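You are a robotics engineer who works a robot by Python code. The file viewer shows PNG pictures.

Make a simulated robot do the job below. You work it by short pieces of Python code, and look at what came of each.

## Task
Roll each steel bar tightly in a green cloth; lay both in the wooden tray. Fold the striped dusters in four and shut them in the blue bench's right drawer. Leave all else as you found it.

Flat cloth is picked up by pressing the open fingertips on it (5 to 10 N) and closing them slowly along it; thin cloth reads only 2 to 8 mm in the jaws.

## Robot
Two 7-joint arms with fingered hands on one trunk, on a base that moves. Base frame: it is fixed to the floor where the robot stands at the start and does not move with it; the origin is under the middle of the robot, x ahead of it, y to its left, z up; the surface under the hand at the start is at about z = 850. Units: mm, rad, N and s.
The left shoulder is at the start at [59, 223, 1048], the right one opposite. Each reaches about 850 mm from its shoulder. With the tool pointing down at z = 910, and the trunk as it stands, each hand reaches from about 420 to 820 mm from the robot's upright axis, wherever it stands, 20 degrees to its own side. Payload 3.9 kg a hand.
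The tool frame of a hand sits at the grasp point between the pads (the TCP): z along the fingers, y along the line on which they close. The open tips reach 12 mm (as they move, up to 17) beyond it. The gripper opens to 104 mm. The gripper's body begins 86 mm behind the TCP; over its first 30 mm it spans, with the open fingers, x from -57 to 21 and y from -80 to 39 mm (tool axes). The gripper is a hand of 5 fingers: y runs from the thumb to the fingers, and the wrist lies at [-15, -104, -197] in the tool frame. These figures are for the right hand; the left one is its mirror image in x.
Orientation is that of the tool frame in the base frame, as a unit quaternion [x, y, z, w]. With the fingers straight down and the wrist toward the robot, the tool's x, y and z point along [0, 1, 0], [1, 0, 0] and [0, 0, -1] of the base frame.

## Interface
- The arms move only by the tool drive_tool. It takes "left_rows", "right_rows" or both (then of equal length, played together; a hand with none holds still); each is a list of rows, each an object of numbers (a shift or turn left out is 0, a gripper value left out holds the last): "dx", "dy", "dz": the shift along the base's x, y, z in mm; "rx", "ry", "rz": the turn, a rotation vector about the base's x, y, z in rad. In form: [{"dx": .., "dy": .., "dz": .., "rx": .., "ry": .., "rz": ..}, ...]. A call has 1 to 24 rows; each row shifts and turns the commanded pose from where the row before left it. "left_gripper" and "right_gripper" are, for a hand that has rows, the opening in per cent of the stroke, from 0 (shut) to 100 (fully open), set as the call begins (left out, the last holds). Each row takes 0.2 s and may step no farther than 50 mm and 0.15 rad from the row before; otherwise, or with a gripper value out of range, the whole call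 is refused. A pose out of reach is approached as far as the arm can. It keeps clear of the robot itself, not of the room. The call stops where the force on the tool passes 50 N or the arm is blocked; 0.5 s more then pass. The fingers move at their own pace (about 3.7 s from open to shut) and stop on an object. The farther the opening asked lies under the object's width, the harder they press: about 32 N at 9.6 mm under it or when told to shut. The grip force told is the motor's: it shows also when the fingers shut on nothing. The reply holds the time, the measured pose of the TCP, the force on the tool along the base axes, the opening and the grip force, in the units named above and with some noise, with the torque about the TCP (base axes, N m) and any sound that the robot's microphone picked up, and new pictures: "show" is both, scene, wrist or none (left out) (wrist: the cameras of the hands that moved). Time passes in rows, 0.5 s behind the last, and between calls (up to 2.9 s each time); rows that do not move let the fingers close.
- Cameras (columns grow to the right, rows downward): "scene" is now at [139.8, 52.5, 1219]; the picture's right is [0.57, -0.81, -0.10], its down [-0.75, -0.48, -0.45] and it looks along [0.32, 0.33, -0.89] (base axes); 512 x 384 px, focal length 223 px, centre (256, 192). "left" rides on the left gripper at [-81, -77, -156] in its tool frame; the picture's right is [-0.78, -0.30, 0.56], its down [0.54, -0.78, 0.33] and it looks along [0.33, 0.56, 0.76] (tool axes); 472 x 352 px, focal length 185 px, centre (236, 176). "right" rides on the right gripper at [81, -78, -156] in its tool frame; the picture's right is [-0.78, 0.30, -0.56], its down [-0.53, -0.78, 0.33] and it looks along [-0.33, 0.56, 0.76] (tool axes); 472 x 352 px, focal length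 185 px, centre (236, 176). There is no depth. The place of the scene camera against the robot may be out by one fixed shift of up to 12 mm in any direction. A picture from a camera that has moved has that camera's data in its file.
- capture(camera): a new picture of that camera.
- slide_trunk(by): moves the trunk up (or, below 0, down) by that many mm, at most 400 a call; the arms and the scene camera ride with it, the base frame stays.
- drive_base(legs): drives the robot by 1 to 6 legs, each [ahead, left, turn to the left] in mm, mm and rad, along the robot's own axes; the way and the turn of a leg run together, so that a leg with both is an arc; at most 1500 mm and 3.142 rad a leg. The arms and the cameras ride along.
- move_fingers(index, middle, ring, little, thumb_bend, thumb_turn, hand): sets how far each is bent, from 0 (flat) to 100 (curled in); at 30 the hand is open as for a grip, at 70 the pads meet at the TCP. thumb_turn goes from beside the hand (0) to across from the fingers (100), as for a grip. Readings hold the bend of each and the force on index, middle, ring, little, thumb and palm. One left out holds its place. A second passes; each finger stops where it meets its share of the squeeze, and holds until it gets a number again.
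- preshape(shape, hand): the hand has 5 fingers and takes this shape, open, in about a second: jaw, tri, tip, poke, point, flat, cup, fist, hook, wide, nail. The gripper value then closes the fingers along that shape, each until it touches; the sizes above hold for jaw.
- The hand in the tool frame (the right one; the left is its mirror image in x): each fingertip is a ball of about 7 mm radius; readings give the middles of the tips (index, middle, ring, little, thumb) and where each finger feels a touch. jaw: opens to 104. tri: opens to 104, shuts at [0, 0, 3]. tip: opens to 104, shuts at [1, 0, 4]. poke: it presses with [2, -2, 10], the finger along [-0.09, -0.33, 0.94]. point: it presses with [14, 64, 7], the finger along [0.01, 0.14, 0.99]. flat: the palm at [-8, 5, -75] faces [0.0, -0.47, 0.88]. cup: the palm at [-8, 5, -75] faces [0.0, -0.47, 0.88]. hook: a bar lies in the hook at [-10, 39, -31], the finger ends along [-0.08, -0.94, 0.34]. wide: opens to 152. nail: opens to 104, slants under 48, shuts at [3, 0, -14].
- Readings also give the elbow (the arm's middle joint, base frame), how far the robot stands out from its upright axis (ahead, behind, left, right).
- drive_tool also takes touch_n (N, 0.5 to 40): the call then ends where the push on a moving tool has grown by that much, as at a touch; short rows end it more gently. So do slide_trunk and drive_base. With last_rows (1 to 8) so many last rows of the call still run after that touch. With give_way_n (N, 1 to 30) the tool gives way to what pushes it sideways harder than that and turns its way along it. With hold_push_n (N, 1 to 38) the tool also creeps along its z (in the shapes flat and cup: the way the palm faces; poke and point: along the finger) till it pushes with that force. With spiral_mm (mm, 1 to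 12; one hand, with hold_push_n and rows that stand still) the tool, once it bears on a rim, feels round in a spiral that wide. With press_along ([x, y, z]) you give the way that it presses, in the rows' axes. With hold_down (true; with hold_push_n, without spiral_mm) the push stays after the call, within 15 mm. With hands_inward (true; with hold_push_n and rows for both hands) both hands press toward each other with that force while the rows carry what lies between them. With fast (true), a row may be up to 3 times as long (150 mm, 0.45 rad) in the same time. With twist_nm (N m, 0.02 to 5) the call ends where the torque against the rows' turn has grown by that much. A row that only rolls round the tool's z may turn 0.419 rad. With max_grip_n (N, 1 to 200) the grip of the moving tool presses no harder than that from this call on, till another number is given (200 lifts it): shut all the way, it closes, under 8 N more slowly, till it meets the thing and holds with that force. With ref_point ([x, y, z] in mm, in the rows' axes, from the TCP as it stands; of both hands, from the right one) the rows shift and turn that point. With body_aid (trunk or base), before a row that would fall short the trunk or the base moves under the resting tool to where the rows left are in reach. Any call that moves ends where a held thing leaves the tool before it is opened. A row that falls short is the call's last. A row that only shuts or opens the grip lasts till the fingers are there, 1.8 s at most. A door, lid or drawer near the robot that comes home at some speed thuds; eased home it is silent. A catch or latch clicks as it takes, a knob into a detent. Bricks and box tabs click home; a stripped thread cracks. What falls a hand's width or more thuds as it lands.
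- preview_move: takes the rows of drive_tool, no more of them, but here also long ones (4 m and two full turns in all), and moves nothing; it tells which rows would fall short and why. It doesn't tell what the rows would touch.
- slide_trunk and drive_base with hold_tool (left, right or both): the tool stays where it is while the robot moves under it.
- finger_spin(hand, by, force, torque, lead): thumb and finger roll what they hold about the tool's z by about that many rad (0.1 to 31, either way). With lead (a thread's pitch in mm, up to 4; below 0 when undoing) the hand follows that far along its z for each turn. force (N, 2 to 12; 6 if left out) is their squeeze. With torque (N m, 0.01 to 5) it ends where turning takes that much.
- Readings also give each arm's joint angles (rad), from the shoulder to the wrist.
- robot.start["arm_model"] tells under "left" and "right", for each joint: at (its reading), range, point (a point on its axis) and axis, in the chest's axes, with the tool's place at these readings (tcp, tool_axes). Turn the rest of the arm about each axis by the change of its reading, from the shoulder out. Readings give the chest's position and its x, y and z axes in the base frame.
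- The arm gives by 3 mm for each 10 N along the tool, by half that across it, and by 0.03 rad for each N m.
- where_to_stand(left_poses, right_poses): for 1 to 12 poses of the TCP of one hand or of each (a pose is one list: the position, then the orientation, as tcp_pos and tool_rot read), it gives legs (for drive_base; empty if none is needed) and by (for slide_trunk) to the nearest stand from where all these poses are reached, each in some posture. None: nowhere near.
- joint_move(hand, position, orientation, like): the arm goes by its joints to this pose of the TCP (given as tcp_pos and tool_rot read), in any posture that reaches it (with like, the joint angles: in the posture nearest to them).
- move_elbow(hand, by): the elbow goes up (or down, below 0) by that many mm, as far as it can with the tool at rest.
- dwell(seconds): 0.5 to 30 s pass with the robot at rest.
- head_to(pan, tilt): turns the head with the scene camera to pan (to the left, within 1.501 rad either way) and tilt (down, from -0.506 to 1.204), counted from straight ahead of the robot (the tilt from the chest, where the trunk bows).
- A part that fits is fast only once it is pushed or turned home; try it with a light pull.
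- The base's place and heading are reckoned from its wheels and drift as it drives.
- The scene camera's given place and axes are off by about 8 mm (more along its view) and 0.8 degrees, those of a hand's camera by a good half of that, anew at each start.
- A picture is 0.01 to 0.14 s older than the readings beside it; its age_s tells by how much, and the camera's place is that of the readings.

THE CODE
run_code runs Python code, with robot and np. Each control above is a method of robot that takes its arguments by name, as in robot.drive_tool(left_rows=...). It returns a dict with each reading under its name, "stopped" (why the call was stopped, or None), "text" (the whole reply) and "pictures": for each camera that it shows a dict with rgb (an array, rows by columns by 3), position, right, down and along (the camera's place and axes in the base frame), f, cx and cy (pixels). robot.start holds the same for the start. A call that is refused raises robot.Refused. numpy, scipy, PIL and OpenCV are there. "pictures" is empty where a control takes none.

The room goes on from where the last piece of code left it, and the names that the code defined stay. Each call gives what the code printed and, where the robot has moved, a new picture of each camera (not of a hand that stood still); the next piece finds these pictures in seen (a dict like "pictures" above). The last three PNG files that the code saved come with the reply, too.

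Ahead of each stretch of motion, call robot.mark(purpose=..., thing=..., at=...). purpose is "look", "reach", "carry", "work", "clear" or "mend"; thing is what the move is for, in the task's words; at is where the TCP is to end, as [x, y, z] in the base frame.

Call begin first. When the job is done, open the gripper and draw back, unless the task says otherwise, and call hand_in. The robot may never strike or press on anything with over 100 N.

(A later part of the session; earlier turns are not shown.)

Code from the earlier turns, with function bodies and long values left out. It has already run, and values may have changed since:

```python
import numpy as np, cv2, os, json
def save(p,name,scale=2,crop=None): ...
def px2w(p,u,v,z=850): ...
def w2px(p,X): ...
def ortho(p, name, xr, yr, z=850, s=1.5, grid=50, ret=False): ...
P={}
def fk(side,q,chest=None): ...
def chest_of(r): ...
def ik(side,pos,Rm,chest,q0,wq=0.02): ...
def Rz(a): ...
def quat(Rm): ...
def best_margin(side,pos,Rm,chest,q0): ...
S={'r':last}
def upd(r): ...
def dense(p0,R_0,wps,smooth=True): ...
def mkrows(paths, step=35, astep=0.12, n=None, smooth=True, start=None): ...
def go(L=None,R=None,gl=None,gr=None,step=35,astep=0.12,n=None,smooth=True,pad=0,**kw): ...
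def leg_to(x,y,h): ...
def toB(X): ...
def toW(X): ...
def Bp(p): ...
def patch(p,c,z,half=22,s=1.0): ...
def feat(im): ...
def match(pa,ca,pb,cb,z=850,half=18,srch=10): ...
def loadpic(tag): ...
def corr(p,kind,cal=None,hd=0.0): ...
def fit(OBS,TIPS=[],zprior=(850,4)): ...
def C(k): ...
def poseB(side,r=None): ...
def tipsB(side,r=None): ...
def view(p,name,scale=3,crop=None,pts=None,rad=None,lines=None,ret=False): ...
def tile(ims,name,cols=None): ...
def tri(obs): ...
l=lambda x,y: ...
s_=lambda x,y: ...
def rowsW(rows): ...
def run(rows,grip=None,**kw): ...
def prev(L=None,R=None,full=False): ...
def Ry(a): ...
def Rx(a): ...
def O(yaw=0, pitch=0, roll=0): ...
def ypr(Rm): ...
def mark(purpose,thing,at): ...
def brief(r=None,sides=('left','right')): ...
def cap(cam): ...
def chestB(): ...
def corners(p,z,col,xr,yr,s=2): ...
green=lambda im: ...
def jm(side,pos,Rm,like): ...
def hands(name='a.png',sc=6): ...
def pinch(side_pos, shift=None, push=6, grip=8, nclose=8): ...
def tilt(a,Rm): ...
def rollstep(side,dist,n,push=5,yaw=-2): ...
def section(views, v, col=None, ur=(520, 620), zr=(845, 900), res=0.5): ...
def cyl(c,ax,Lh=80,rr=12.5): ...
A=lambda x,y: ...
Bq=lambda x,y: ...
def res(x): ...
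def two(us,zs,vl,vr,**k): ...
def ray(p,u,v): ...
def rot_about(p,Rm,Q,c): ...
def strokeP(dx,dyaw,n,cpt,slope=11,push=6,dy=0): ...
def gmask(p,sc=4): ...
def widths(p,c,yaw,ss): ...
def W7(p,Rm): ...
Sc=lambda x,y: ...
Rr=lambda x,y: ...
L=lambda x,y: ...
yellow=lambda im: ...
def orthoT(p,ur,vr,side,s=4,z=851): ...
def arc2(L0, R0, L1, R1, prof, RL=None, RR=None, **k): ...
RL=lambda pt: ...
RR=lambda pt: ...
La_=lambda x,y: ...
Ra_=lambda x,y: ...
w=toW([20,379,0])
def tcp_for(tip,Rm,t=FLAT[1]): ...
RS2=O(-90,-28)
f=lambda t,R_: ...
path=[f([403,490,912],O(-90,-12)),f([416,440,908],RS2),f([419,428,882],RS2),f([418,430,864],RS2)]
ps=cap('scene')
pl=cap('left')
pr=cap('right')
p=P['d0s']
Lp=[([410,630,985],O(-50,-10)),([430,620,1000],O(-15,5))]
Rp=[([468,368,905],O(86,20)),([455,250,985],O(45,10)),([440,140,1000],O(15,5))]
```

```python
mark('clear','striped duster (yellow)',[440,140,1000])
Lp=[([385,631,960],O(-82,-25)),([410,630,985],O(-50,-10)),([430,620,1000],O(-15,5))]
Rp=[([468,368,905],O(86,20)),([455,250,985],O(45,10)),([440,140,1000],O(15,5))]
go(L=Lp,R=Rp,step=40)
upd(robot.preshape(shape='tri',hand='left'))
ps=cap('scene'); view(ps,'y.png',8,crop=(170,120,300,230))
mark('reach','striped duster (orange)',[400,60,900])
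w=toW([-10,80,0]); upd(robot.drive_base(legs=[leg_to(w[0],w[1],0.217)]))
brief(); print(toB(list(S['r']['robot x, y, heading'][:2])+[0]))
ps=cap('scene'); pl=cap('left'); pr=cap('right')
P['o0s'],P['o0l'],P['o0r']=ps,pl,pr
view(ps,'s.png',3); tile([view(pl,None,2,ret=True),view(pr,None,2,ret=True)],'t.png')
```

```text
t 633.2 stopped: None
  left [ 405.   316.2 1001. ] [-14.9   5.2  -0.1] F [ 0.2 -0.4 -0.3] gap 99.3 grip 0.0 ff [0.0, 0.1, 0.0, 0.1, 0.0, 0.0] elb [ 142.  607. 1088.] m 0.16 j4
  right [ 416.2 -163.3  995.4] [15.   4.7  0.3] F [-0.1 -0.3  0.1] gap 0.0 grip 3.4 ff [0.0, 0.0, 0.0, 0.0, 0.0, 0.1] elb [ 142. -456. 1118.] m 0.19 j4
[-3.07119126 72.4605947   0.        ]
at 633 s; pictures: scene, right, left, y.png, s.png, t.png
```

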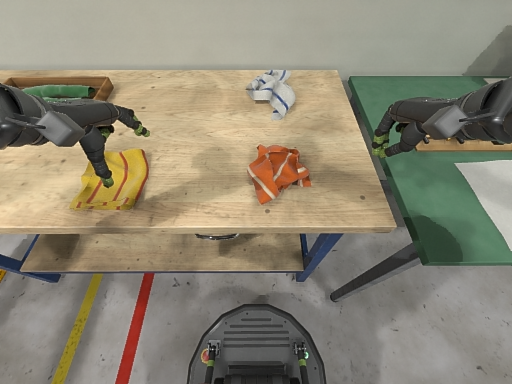

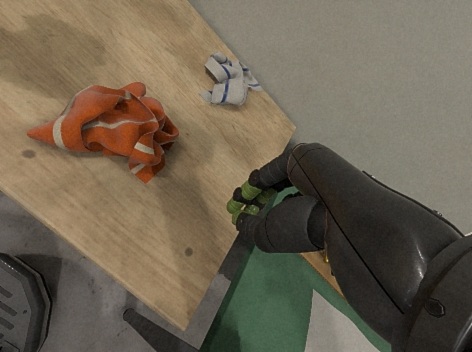

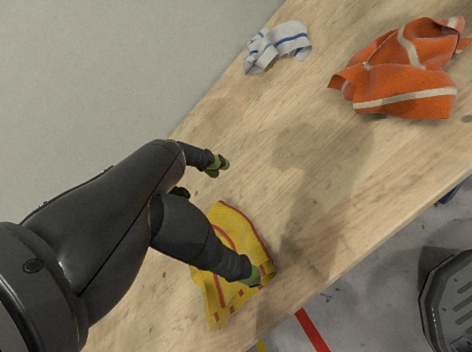

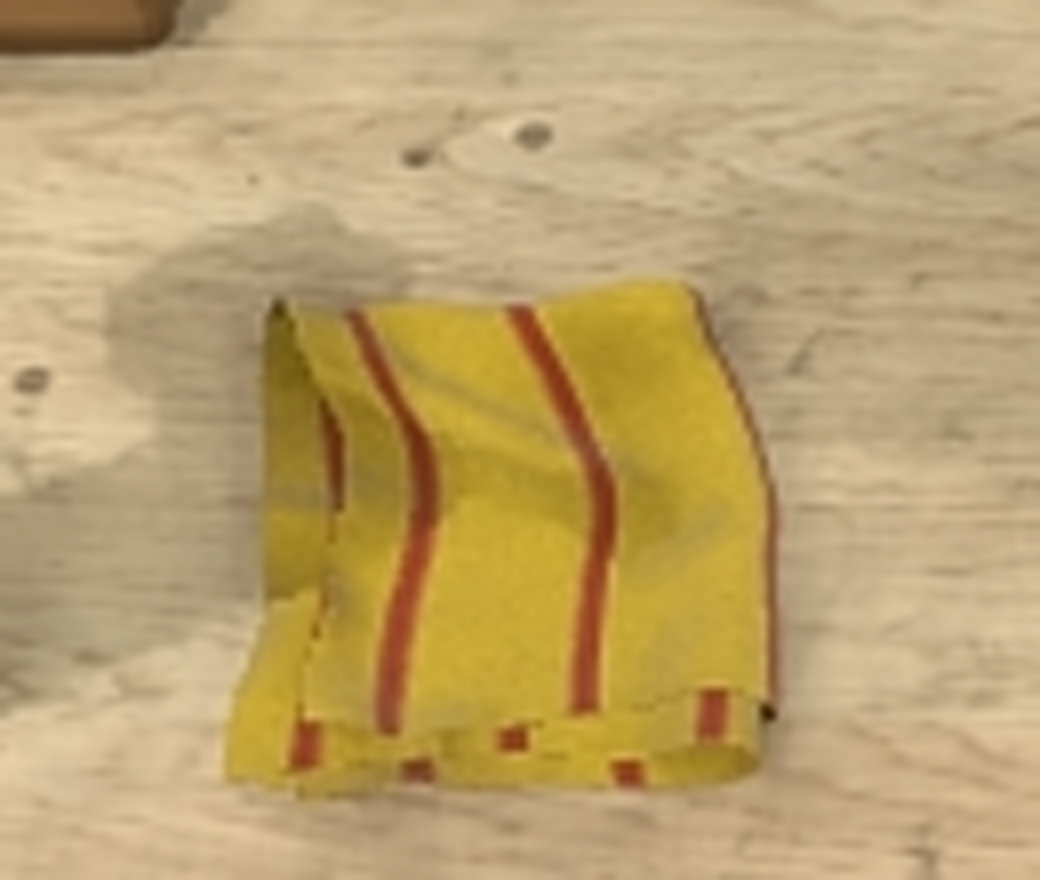

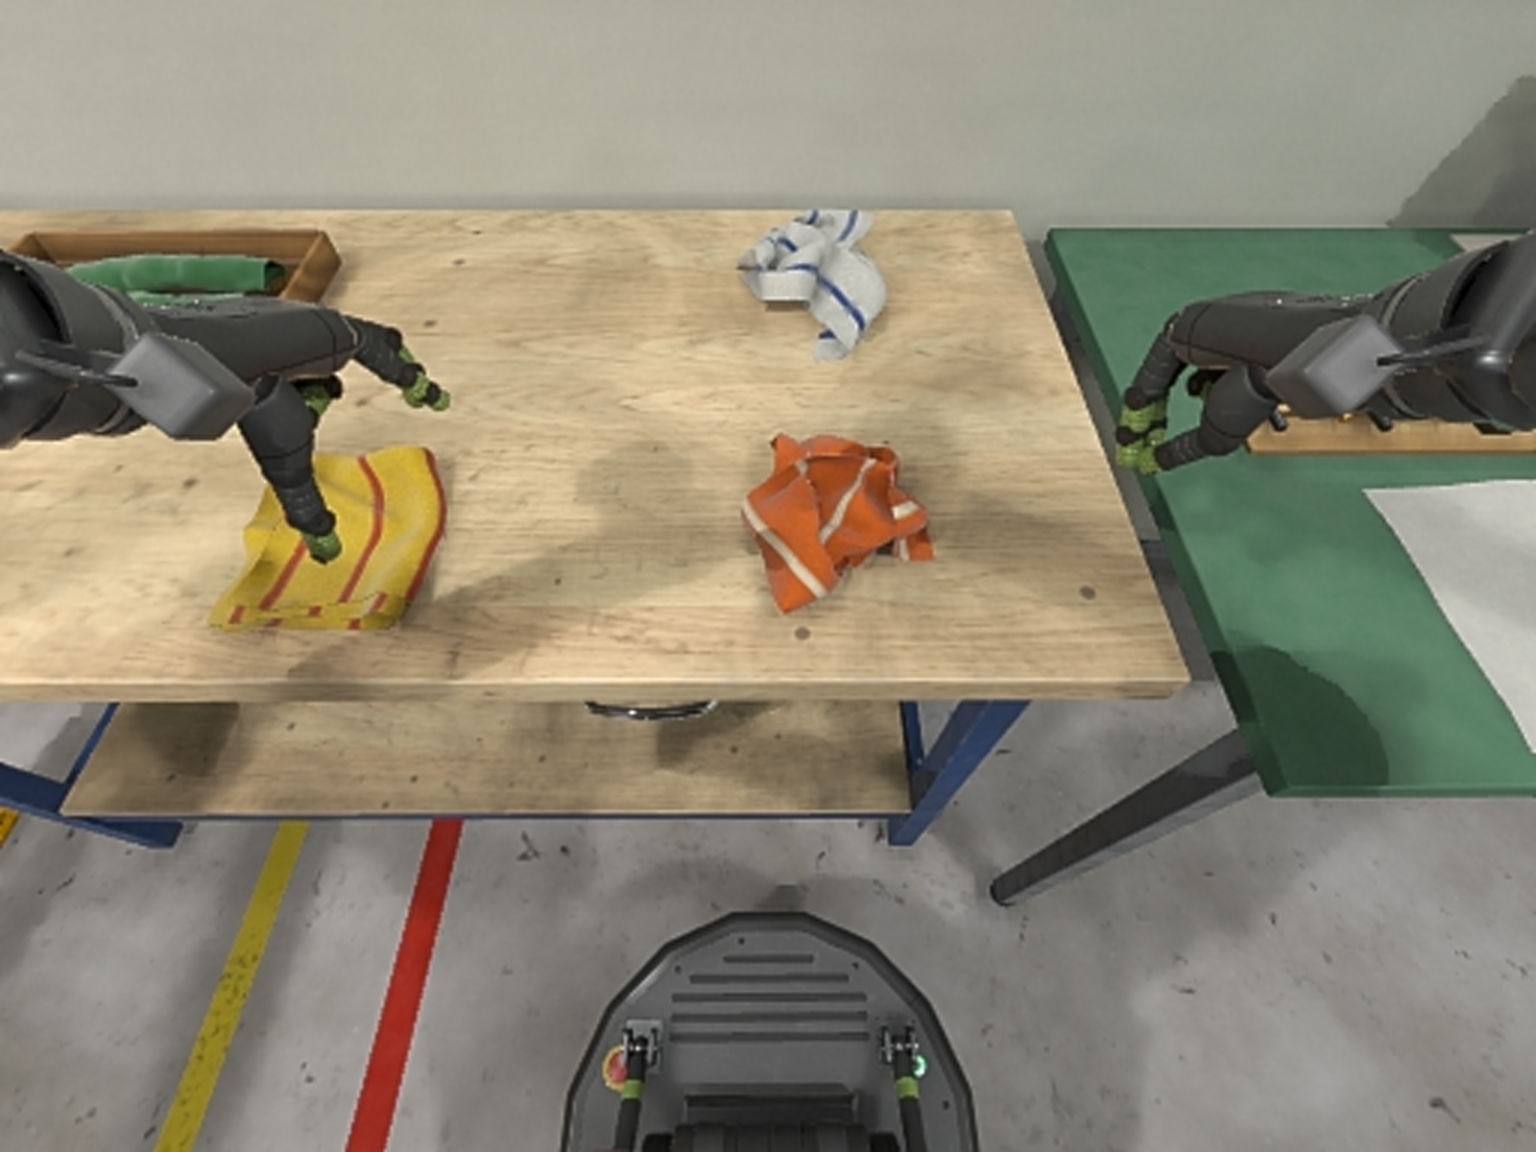

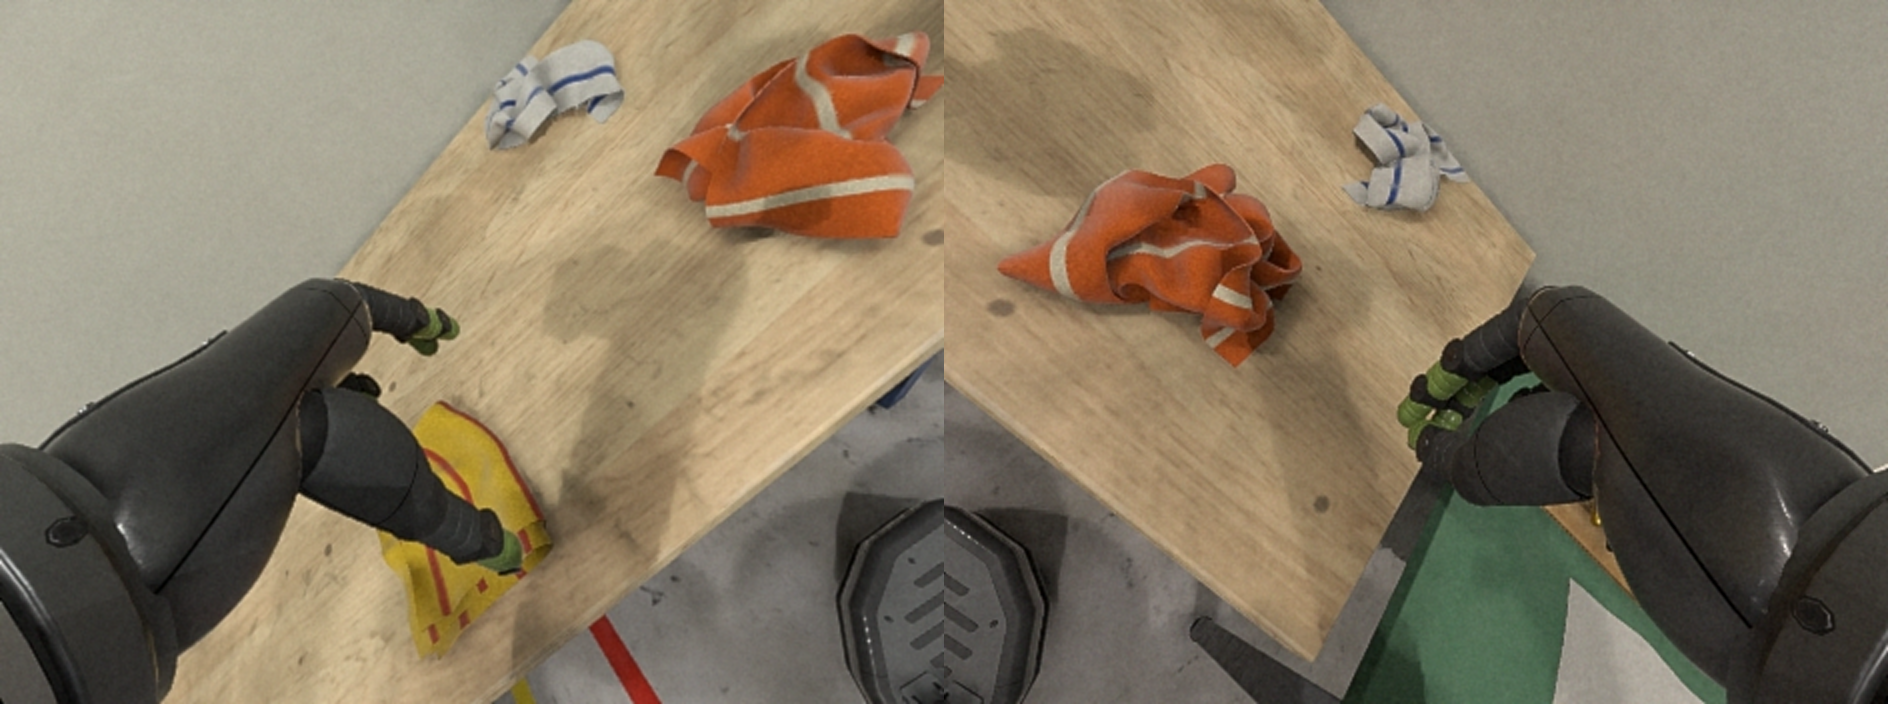

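```python
view(ps,'s.png',14,crop=(235,135,325,215))
view(pl,'l.png',9,crop=(315,5,472,135))
view(pr,'r.png',9,crop=(20,70,190,195))
```

```text
at 633 s; pictures: s.png, l.png, r.png
```

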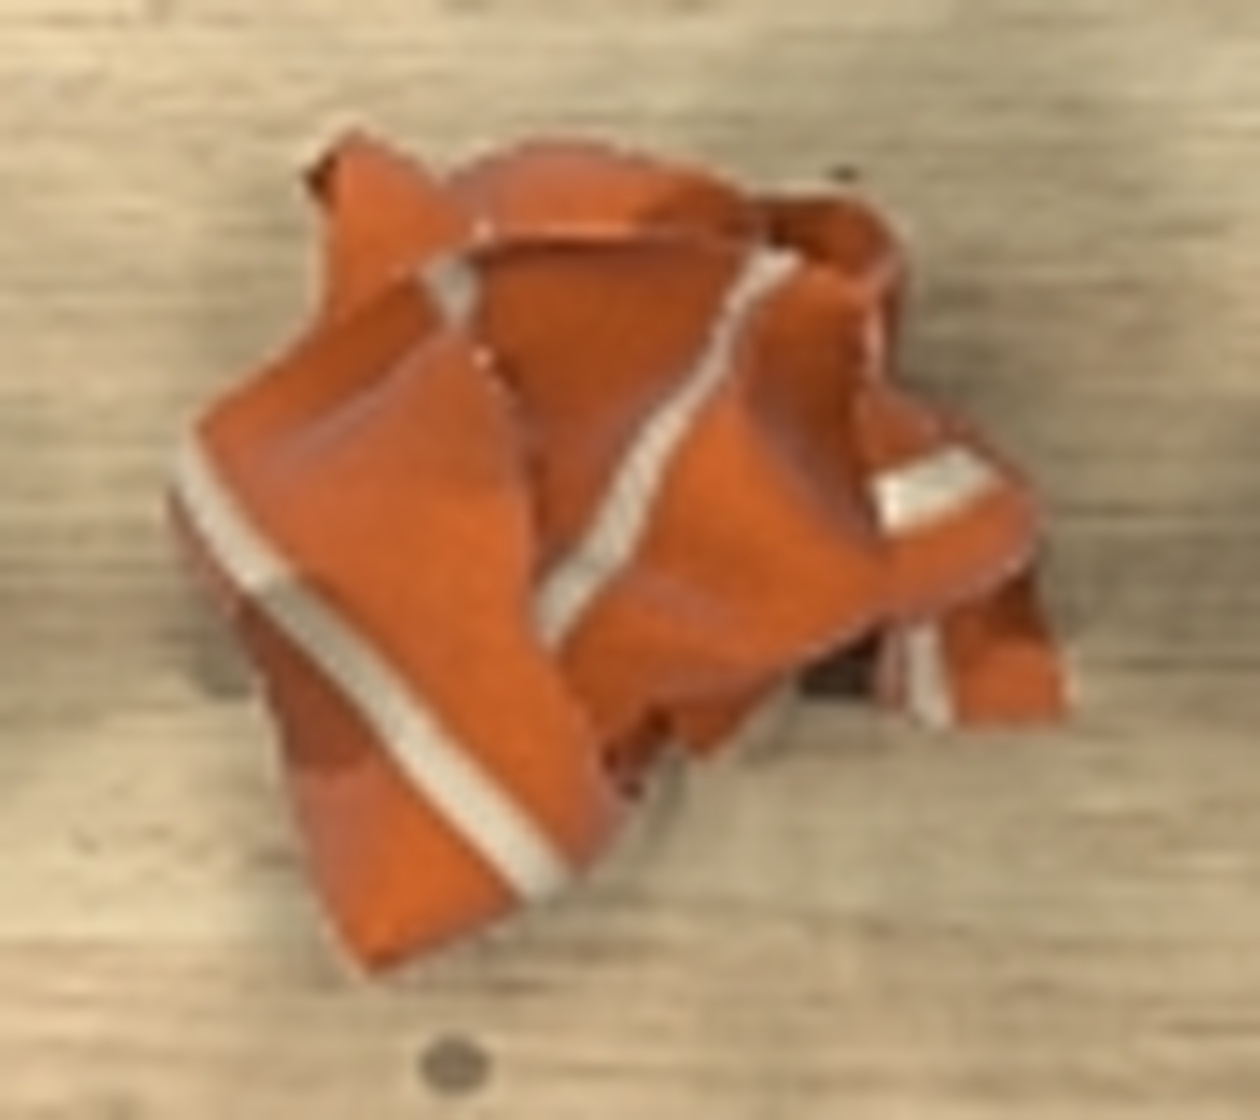

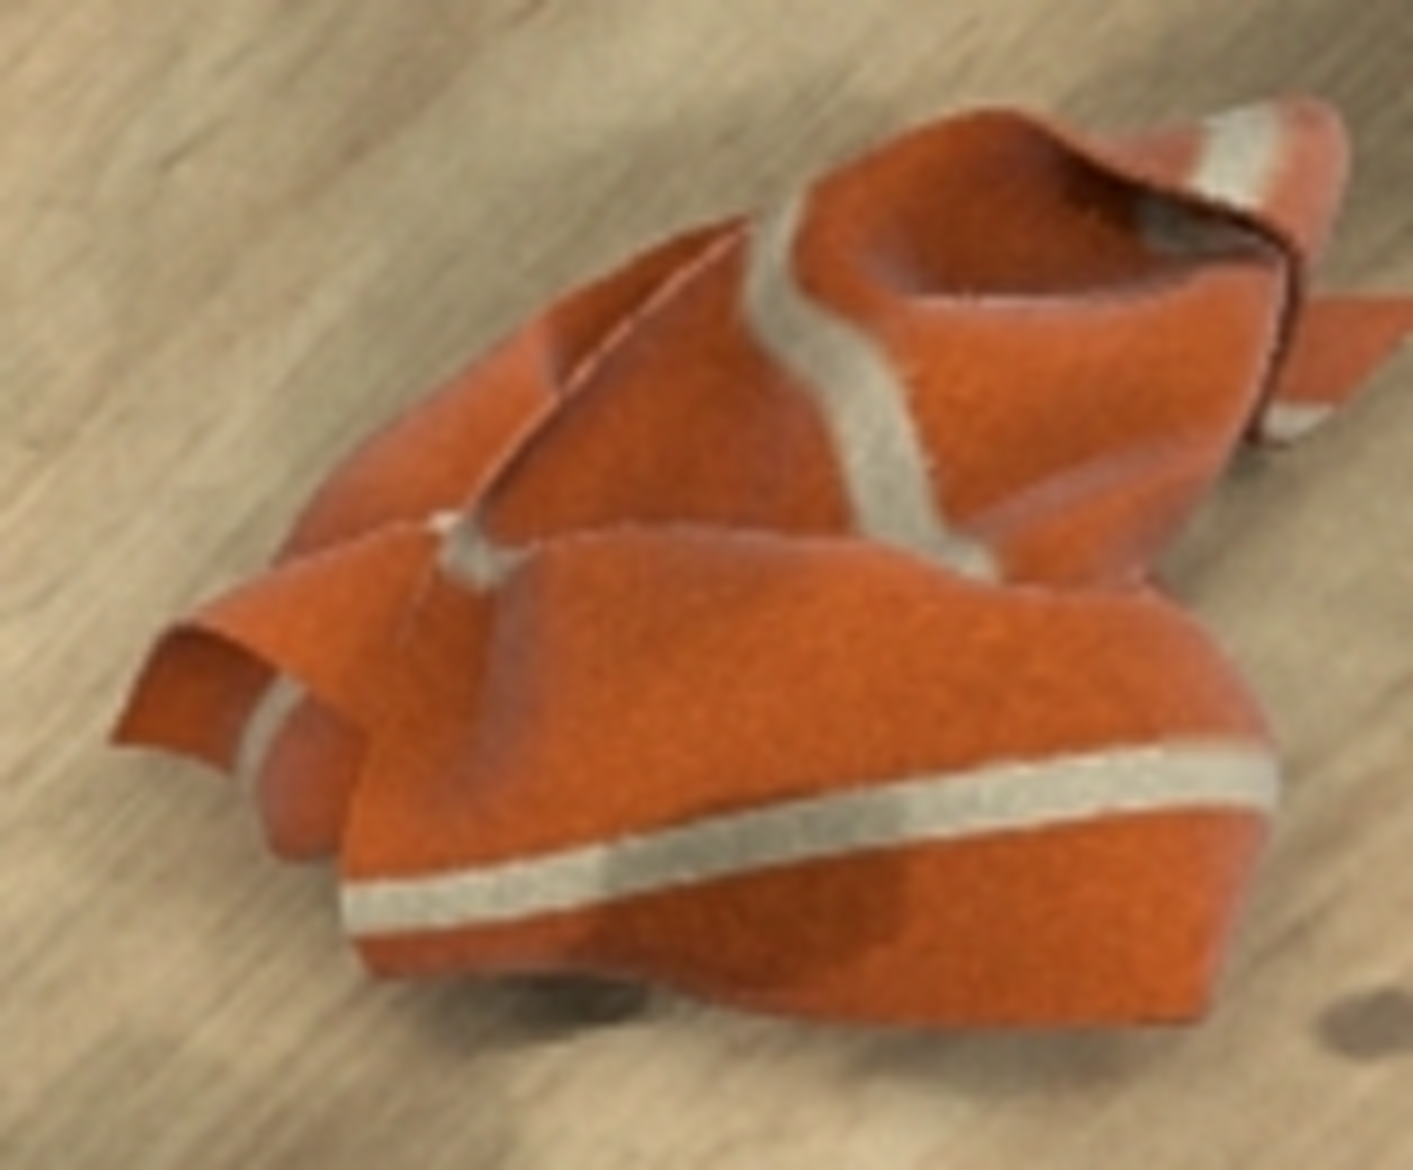

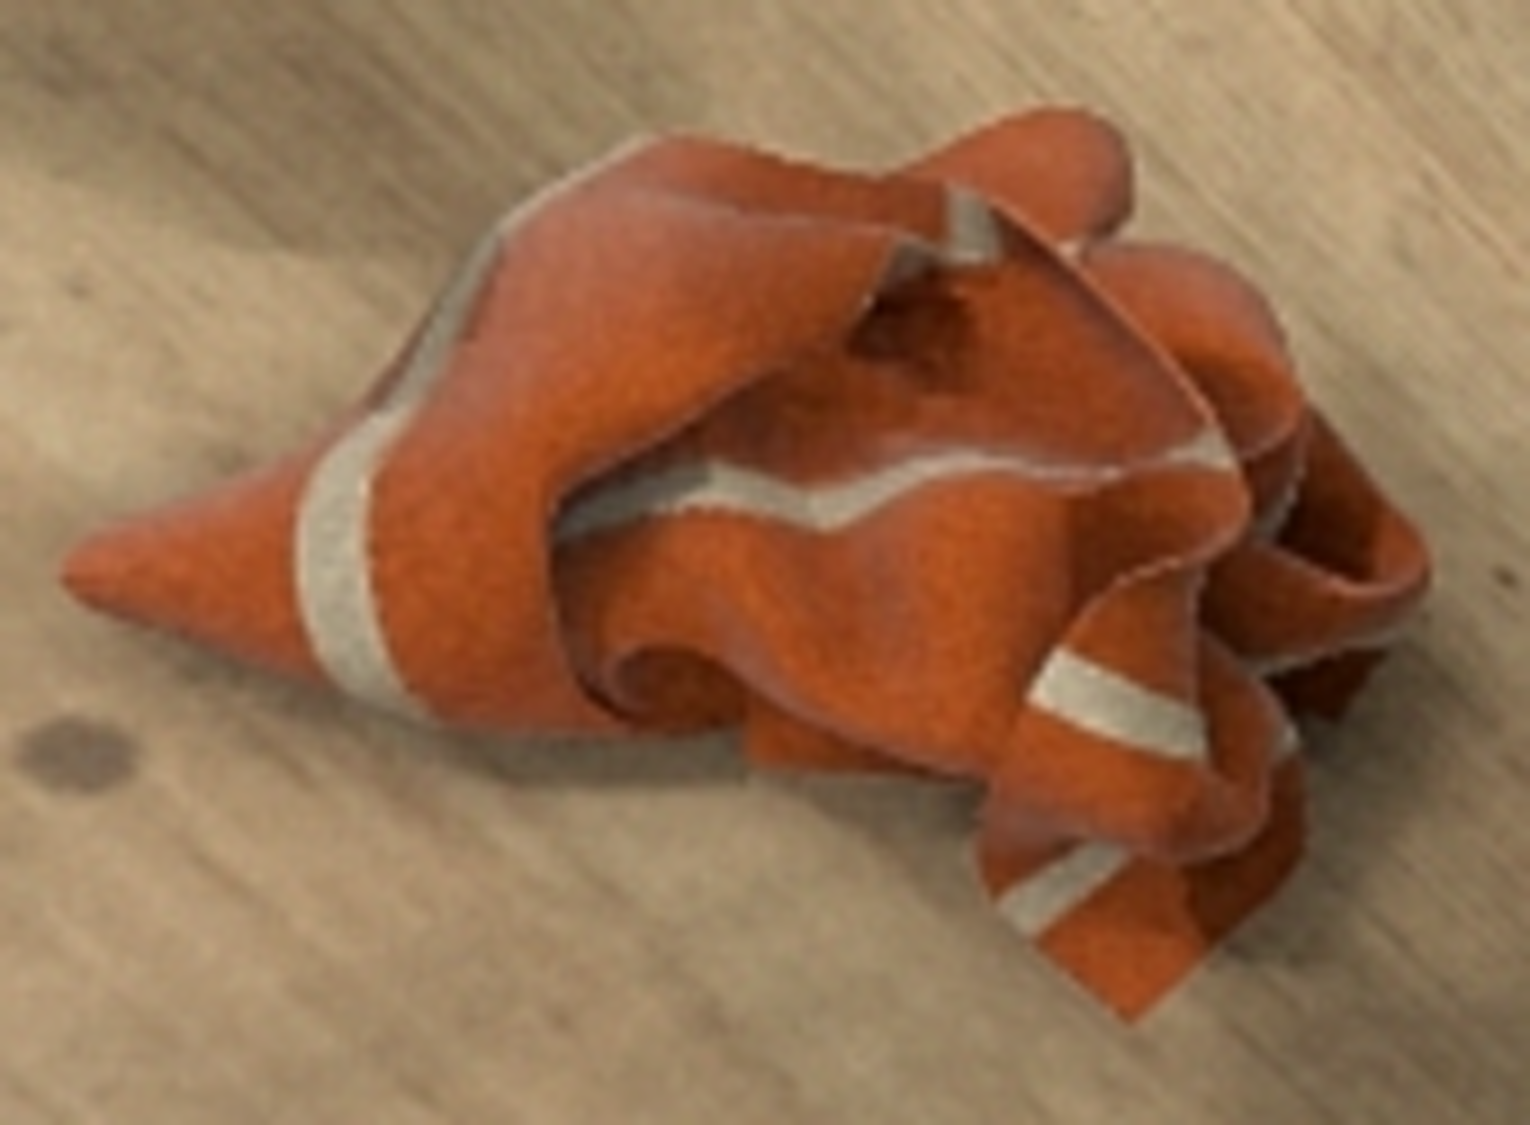

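```python
sS=lambda x,y:(235+x/14,135+y/14)
sL=lambda x,y:(315+x/9,5+y/9)
sR=lambda x,y:(20+x/9,70+y/9)
def T(name,obs):
    X,e=tri(obs); print(name,X.round(1),[np.round(k,1).tolist() for k in e]); return X
T('B',[(ps,sS(1072,718)),(pr,sR(1130,1020))])
T('B stripe',[(ps,sS(935,722)),(pr,sR(1015,925)),(pl,sL(1300,428))])
T('B edge far',[(ps,sS(1030,560)),(pr,sR(1305,850))])
T('tip',[(ps,sS(368,975)),(pr,sR(60,578)),(pl,sL(1208,1020))])
T('C',[(ps,sS(170,520)),(pl,sL(370,975))])
T('s1 end',[(ps,sS(182,455)),(pl,sL(347,908))])
T('s2 end',[(ps,sS(440,265)),(pl,sL(445,522)),(pr,sR(965,195))])
T('s3 end',[(ps,sS(778,255)),(pl,sL(780,205)),(pr,sR(1222,448))])
T('s4 end',[(ps,sS(885,505)),(pl,sL(1230,205)),(pr,sR(1045,675))])
T('A',[(ps,sS(305,178)),(pl,sL(110,742))])
T('s1 near',[(ps,sS(545,885)),(pl,sL(1275,775)),(pr,sR(340,600))])
T('s1 shadow',[(ps,sS(270,585)),(pl,sL(600,875))])
T('El shadow',[(ps,sS(285,765)),(pl,sL(700,1000))])
T('knot',[(ps,sS(455,1065)),(pr,sR(78,752)),(pl,sL(1375,1022))])
```

```text
B [435.3 -61.  856.8] [[-0.0, -0.1], [-0.1, 0.1]]
B stripe [436.  -36.8 854.4] [[-0.2, -0.0], [0.5, -0.1], [0.8, -0.0]]
B edge far [477.4 -57.9 856. ] [[-0.6, -2.0], [-1.6, 2.7]]
tip [377.5  65.3 866.6] [[-0.3, -0.1], [0.0, 0.6], [0.2, -0.3]]
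C [476.6  99.  861.3] [[0.0, -0.0], [0.0, 0.0]]
s1 end [481.7  96.5 873.9] [[0.0, -0.1], [0.1, 0.1]]
s2 end [497.5  51.  907.7] [[-0.1, -0.5], [1.2, 0.9], [0.6, -0.4]]
s3 end [492.3  -6.7 913.7] [[-0.0, 0.0], [0.2, 0.1], [0.2, -0.1]]
s4 end [444.6 -21.  904. ] [[-0.2, 0.2], [-0.4, -0.7], [-0.1, 0.4]]
A [562.2  73.9 862.4] [[0.0, -0.1], [0.1, 0.1]]
s1 near [390.9  38.9 879.5] [[-1.4, -1.7], [1.0, -0.7], [-0.9, 3.6]]
s1 shadow [448.6  80.5 879. ] [[0.0, -0.2], [0.2, 0.3]]
El shadow [433.6  77.4 849.4] [[0.3, -1.0], [1.0, 1.5]]
knot [367.1  50.5 854.1] [[-0.2, 0.0], [0.5, 0.0], [0.5, -0.1]]
at 633 s; pictures: none, as the robot has not moved
```

```python
T('bulge s4 outer',[(ps,sS(985,468)),(pr,sR(1200,735))])
T('bulge tip',[(ps,sS(1040,520)),(pr,sR(1215,850))])
T('bulge near',[(ps,sS(900,615)),(pr,sR(985,810)),(pl,sL(1300,270))])
T('stripe5 hidden',[(ps,sS(925,630)),(pr,sR(1115,855))])
ortho(pr,'o.png',(400,540),(-110,30),z=853,s=7,grid=10)
ortho(ps,'o2.png',(400,540),(-110,130),z=853,s=6,grid=10)
```

```text
bulge s4 outer [457.  -40.  900.7] [[-0.1, -0.4], [-0.3, 0.6]]
bulge tip [453.7 -52.2 887.7] [[0.2, 0.4], [0.3, -0.7]]
bulge near [434.7 -26.6 887.4] [[0.4, 0.1], [1.5, -2.0], [2.2, 1.4]]
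stripe5 hidden [455.2 -37.2 856.7] [[-0.1, -0.2], [-0.2, 0.3]]
at 633 s; pictures: o.png, o2.png
```

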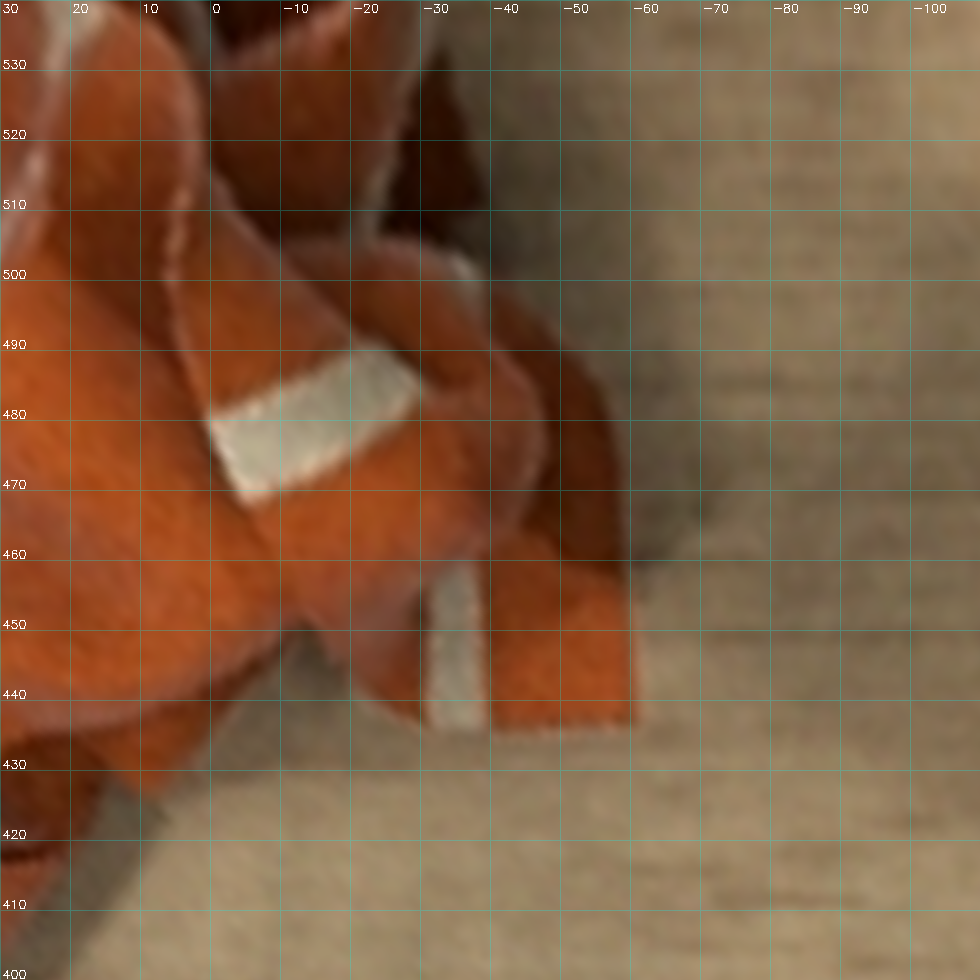

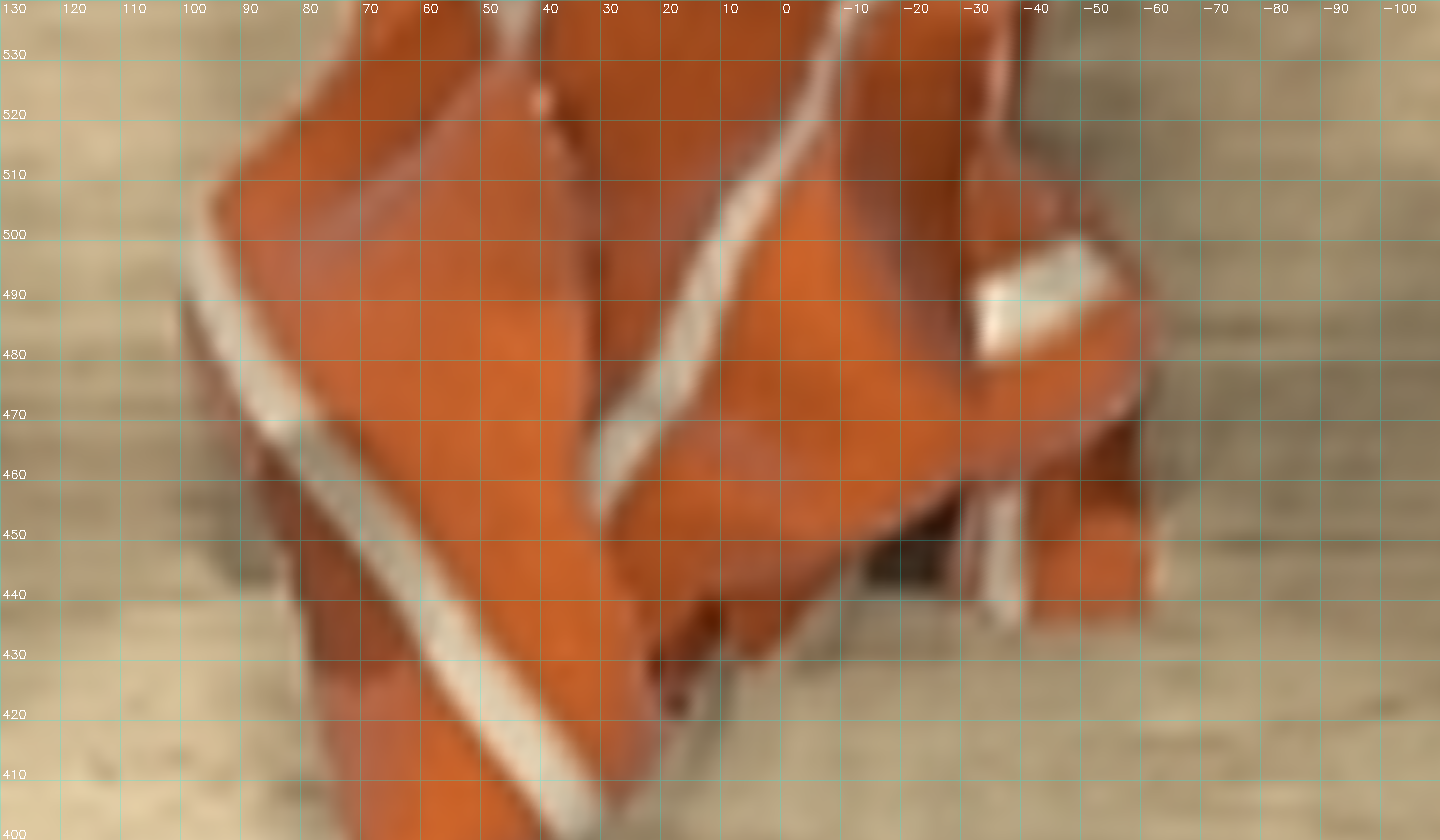

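```python
RLc=O(-65,0.3)
c=np.array([467,86.])
Lp=[([450,190,975],O(-45,2)),([c[0],c[1],925],RLc)]
Rp=[([435,-140,975],O(8,3)),([450,-120,945],O(0,0.7))]
prev(L=Lp+[([c[0],c[1],862],RLc)],R=Rp+[([450,-120,945],O(0,0.7))])
mark('reach','striped duster (orange)',[c[0],c[1],860])
go(L=Lp,R=Rp,gl=26,gr=24,step=35,max_grip_n=11,pad=3)
brief(); print(tipsB('left').round(1))
ps=cap('scene'); pl=cap('left'); pr=cap('right')
tp=tipsB('left')[[0,1,4]]; dn=[t-[0,0,t[2]-z] for t in tp for z in (880,857)]
view(pl,'l.png',7,crop=(180,110,380,270),pts=dn,rad=7)
view(ps,'s.png',10,crop=(215,125,335,215),pts=dn,rad=7)
```

```text
PREV: every row is in reach
t 636.4 stopped: None
  left [467.8  87.2 924.4] [-65.    0.4  -0. ] F [ 0.7 -0.7 -0.5] gap 27.2 grip 0.0 ff [0.1, 0.1, 0.0, 0.1, 0.0, 0.1] elb [ 310.  450. 1028.] m 0.69 j4
  right [ 450.3 -119.7  945.2] [-0.1  0.7  0.3] F [-0.4  0.1 -0.2] gap 24.8 grip 0.1 ff [0.0, 0.0, 0.1, 0.0, 0.0, 0.0] elb [ 226. -411. 1103.] m 0.27 j4
[[469.6  64.4 921.1]
 [484.4  71.8 920.9]
 [488.  104.2 979.6]
 [496.9 109.8 986.9]
 [458.7 106.4 921.2]]
at 636 s; pictures: scene, right, left, l.png, s.png
```

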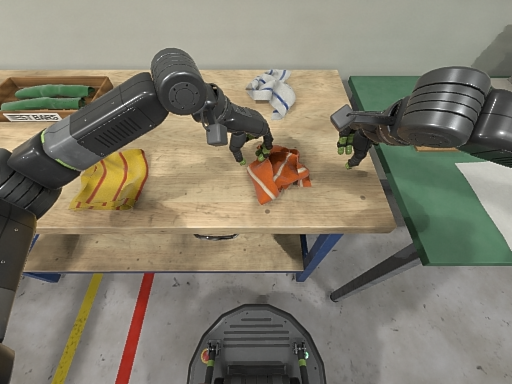

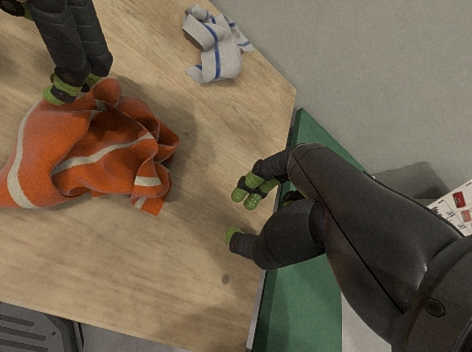

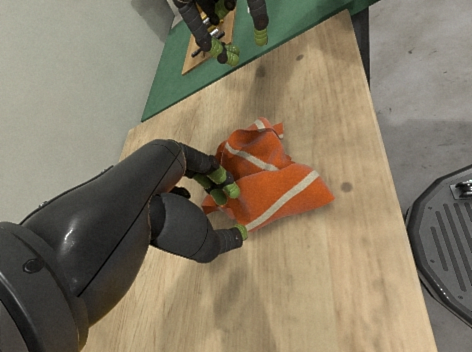

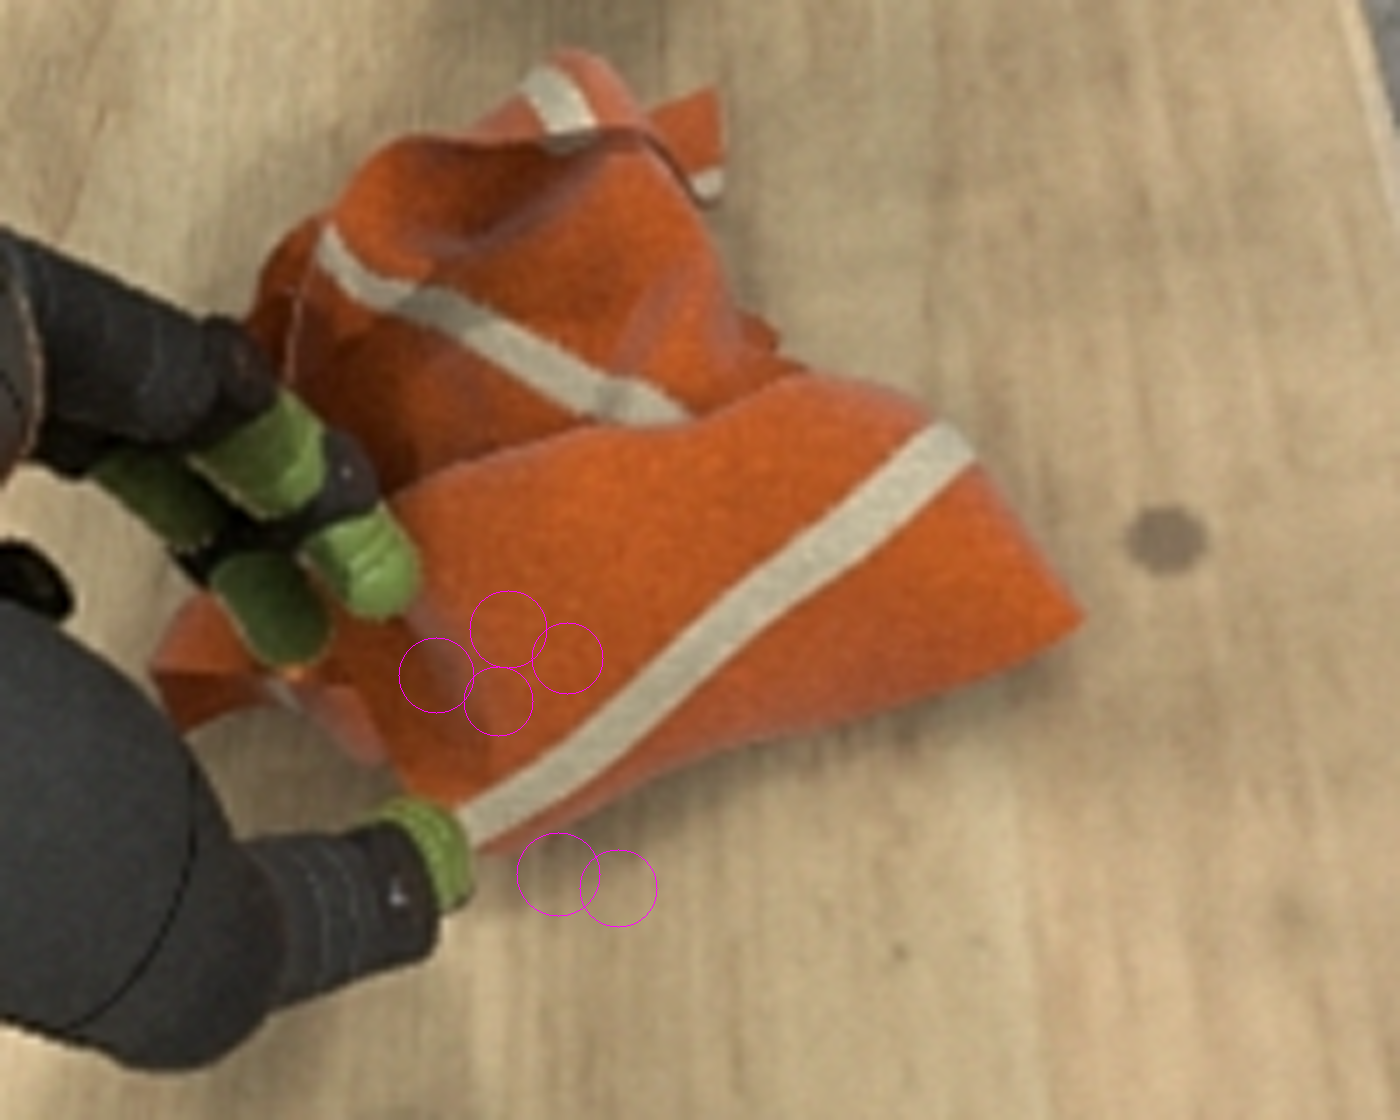

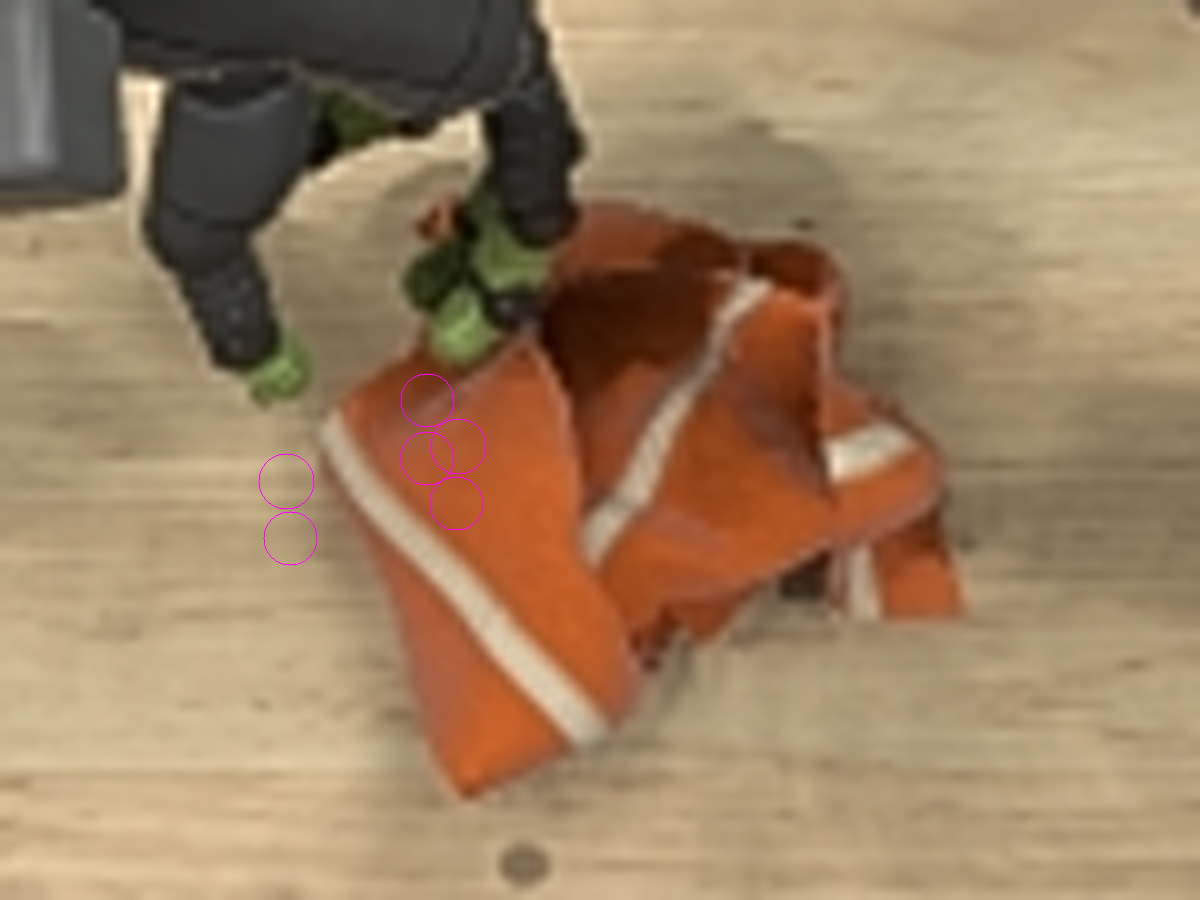

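```python
go(L=[([467.5,90,895],RLc),([468,90,866],RLc)],gl=20,step=20)
pinch({'left':(1.5,-3)},push=6,grip=11)
ps=cap('scene'); pl=cap('left')
a=view(pl,None,6,crop=(160,110,360,290),ret=True)
mark('work','striped duster (orange)',[470,110,915])
go(L=[([469,90,880],RLc),([470,110,915],RLc)],step=14)
brief(sides=['left'])
ps=cap('scene'); pl=cap('left'); pr=cap('right')
tile([a,view(pl,None,4,crop=(160,90,360,290),ret=True)],'t.png')
view(ps,'s.png',10,crop=(205,115,335,215))
```

```text
t 641.5 stopped: None
  left [469.3  87.5 864.6] [-65.    0.5  -0. ] F [-0.5  0.9  6. ] gap 0.0 grip 10.9 ff [0.1, 0.0, 0.0, 0.0, 0.0, 0.0] elb [298. 451. 997.] m 0.71 j4
  tips left [[-10.9, 2.8, 4.3], [8.2, 5.4, 5.1], [25.5, -4.1, -64.6], [37.1, -6.5, -69.8], [-0.5, -8.3, 5.1]]
t 642.8 stopped: None
  left [469.5 109.8 912.3] [-65.    0.3   0. ] F [ 0.5 -0.3 -0.3] gap 0.0 grip 10.3 ff [0.0, 0.0, 0.0, 0.1, 0.0, 0.0] elb [ 298.  466. 1020.] m 0.68 j4
at 643 s; pictures: scene, left, s.png
```

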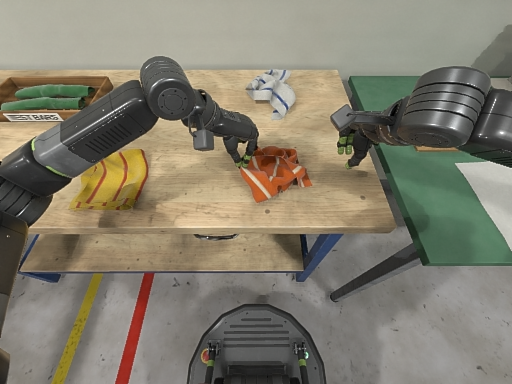

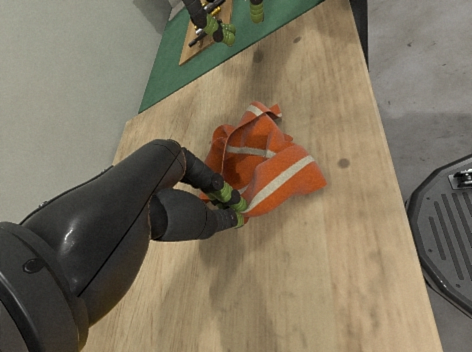

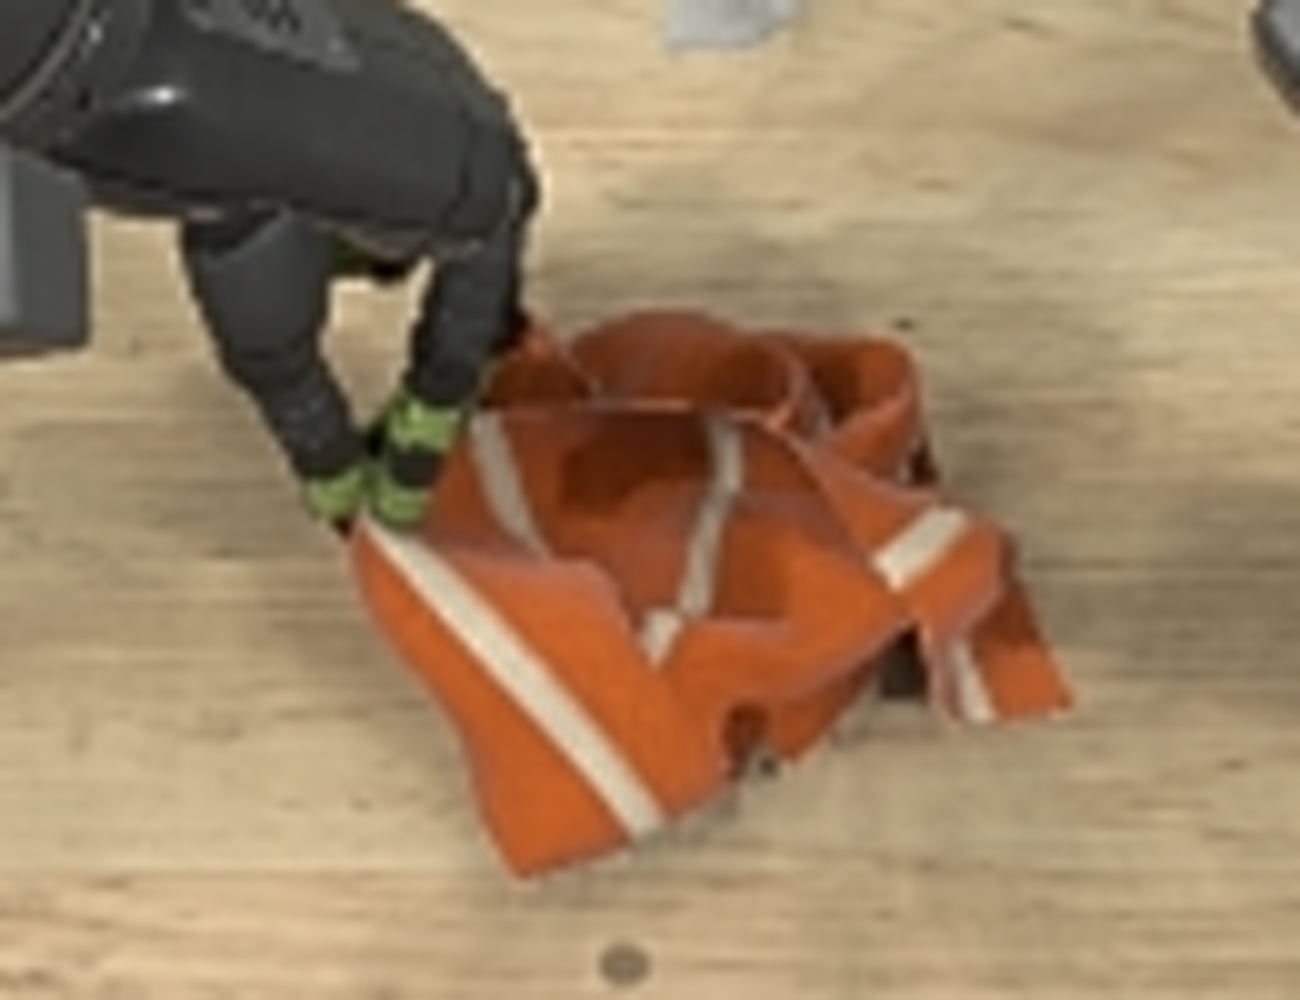

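```python
mark('work','striped duster (orange)',[470,145,915])
go(L=[([470,145,915],O(-72,0.3))],step=14,pad=1)
brief(sides=['left'])
ps=cap('scene'); pl=cap('left'); pr=cap('right')
view(pr,'r.png',7,crop=(0,60,220,240))
view(ps,'s.png',10,crop=(195,115,335,215))
ortho(pr,'o.png',(400,540),(-110,30),z=853,s=7,grid=10)
```

```text
t 644.2 stopped: None
  left [470.3 144.5 914.5] [-72.2   0.2  -0.1] F [ 0.5 -0.5 -0.4] gap 0.0 grip 11.2 ff [0.1, 0.1, 0.0, 0.0, 0.1, 0.1] elb [ 284.  486. 1021.] m 0.71 j4
at 644 s; pictures: scene, left, r.png, s.png, o.png
```

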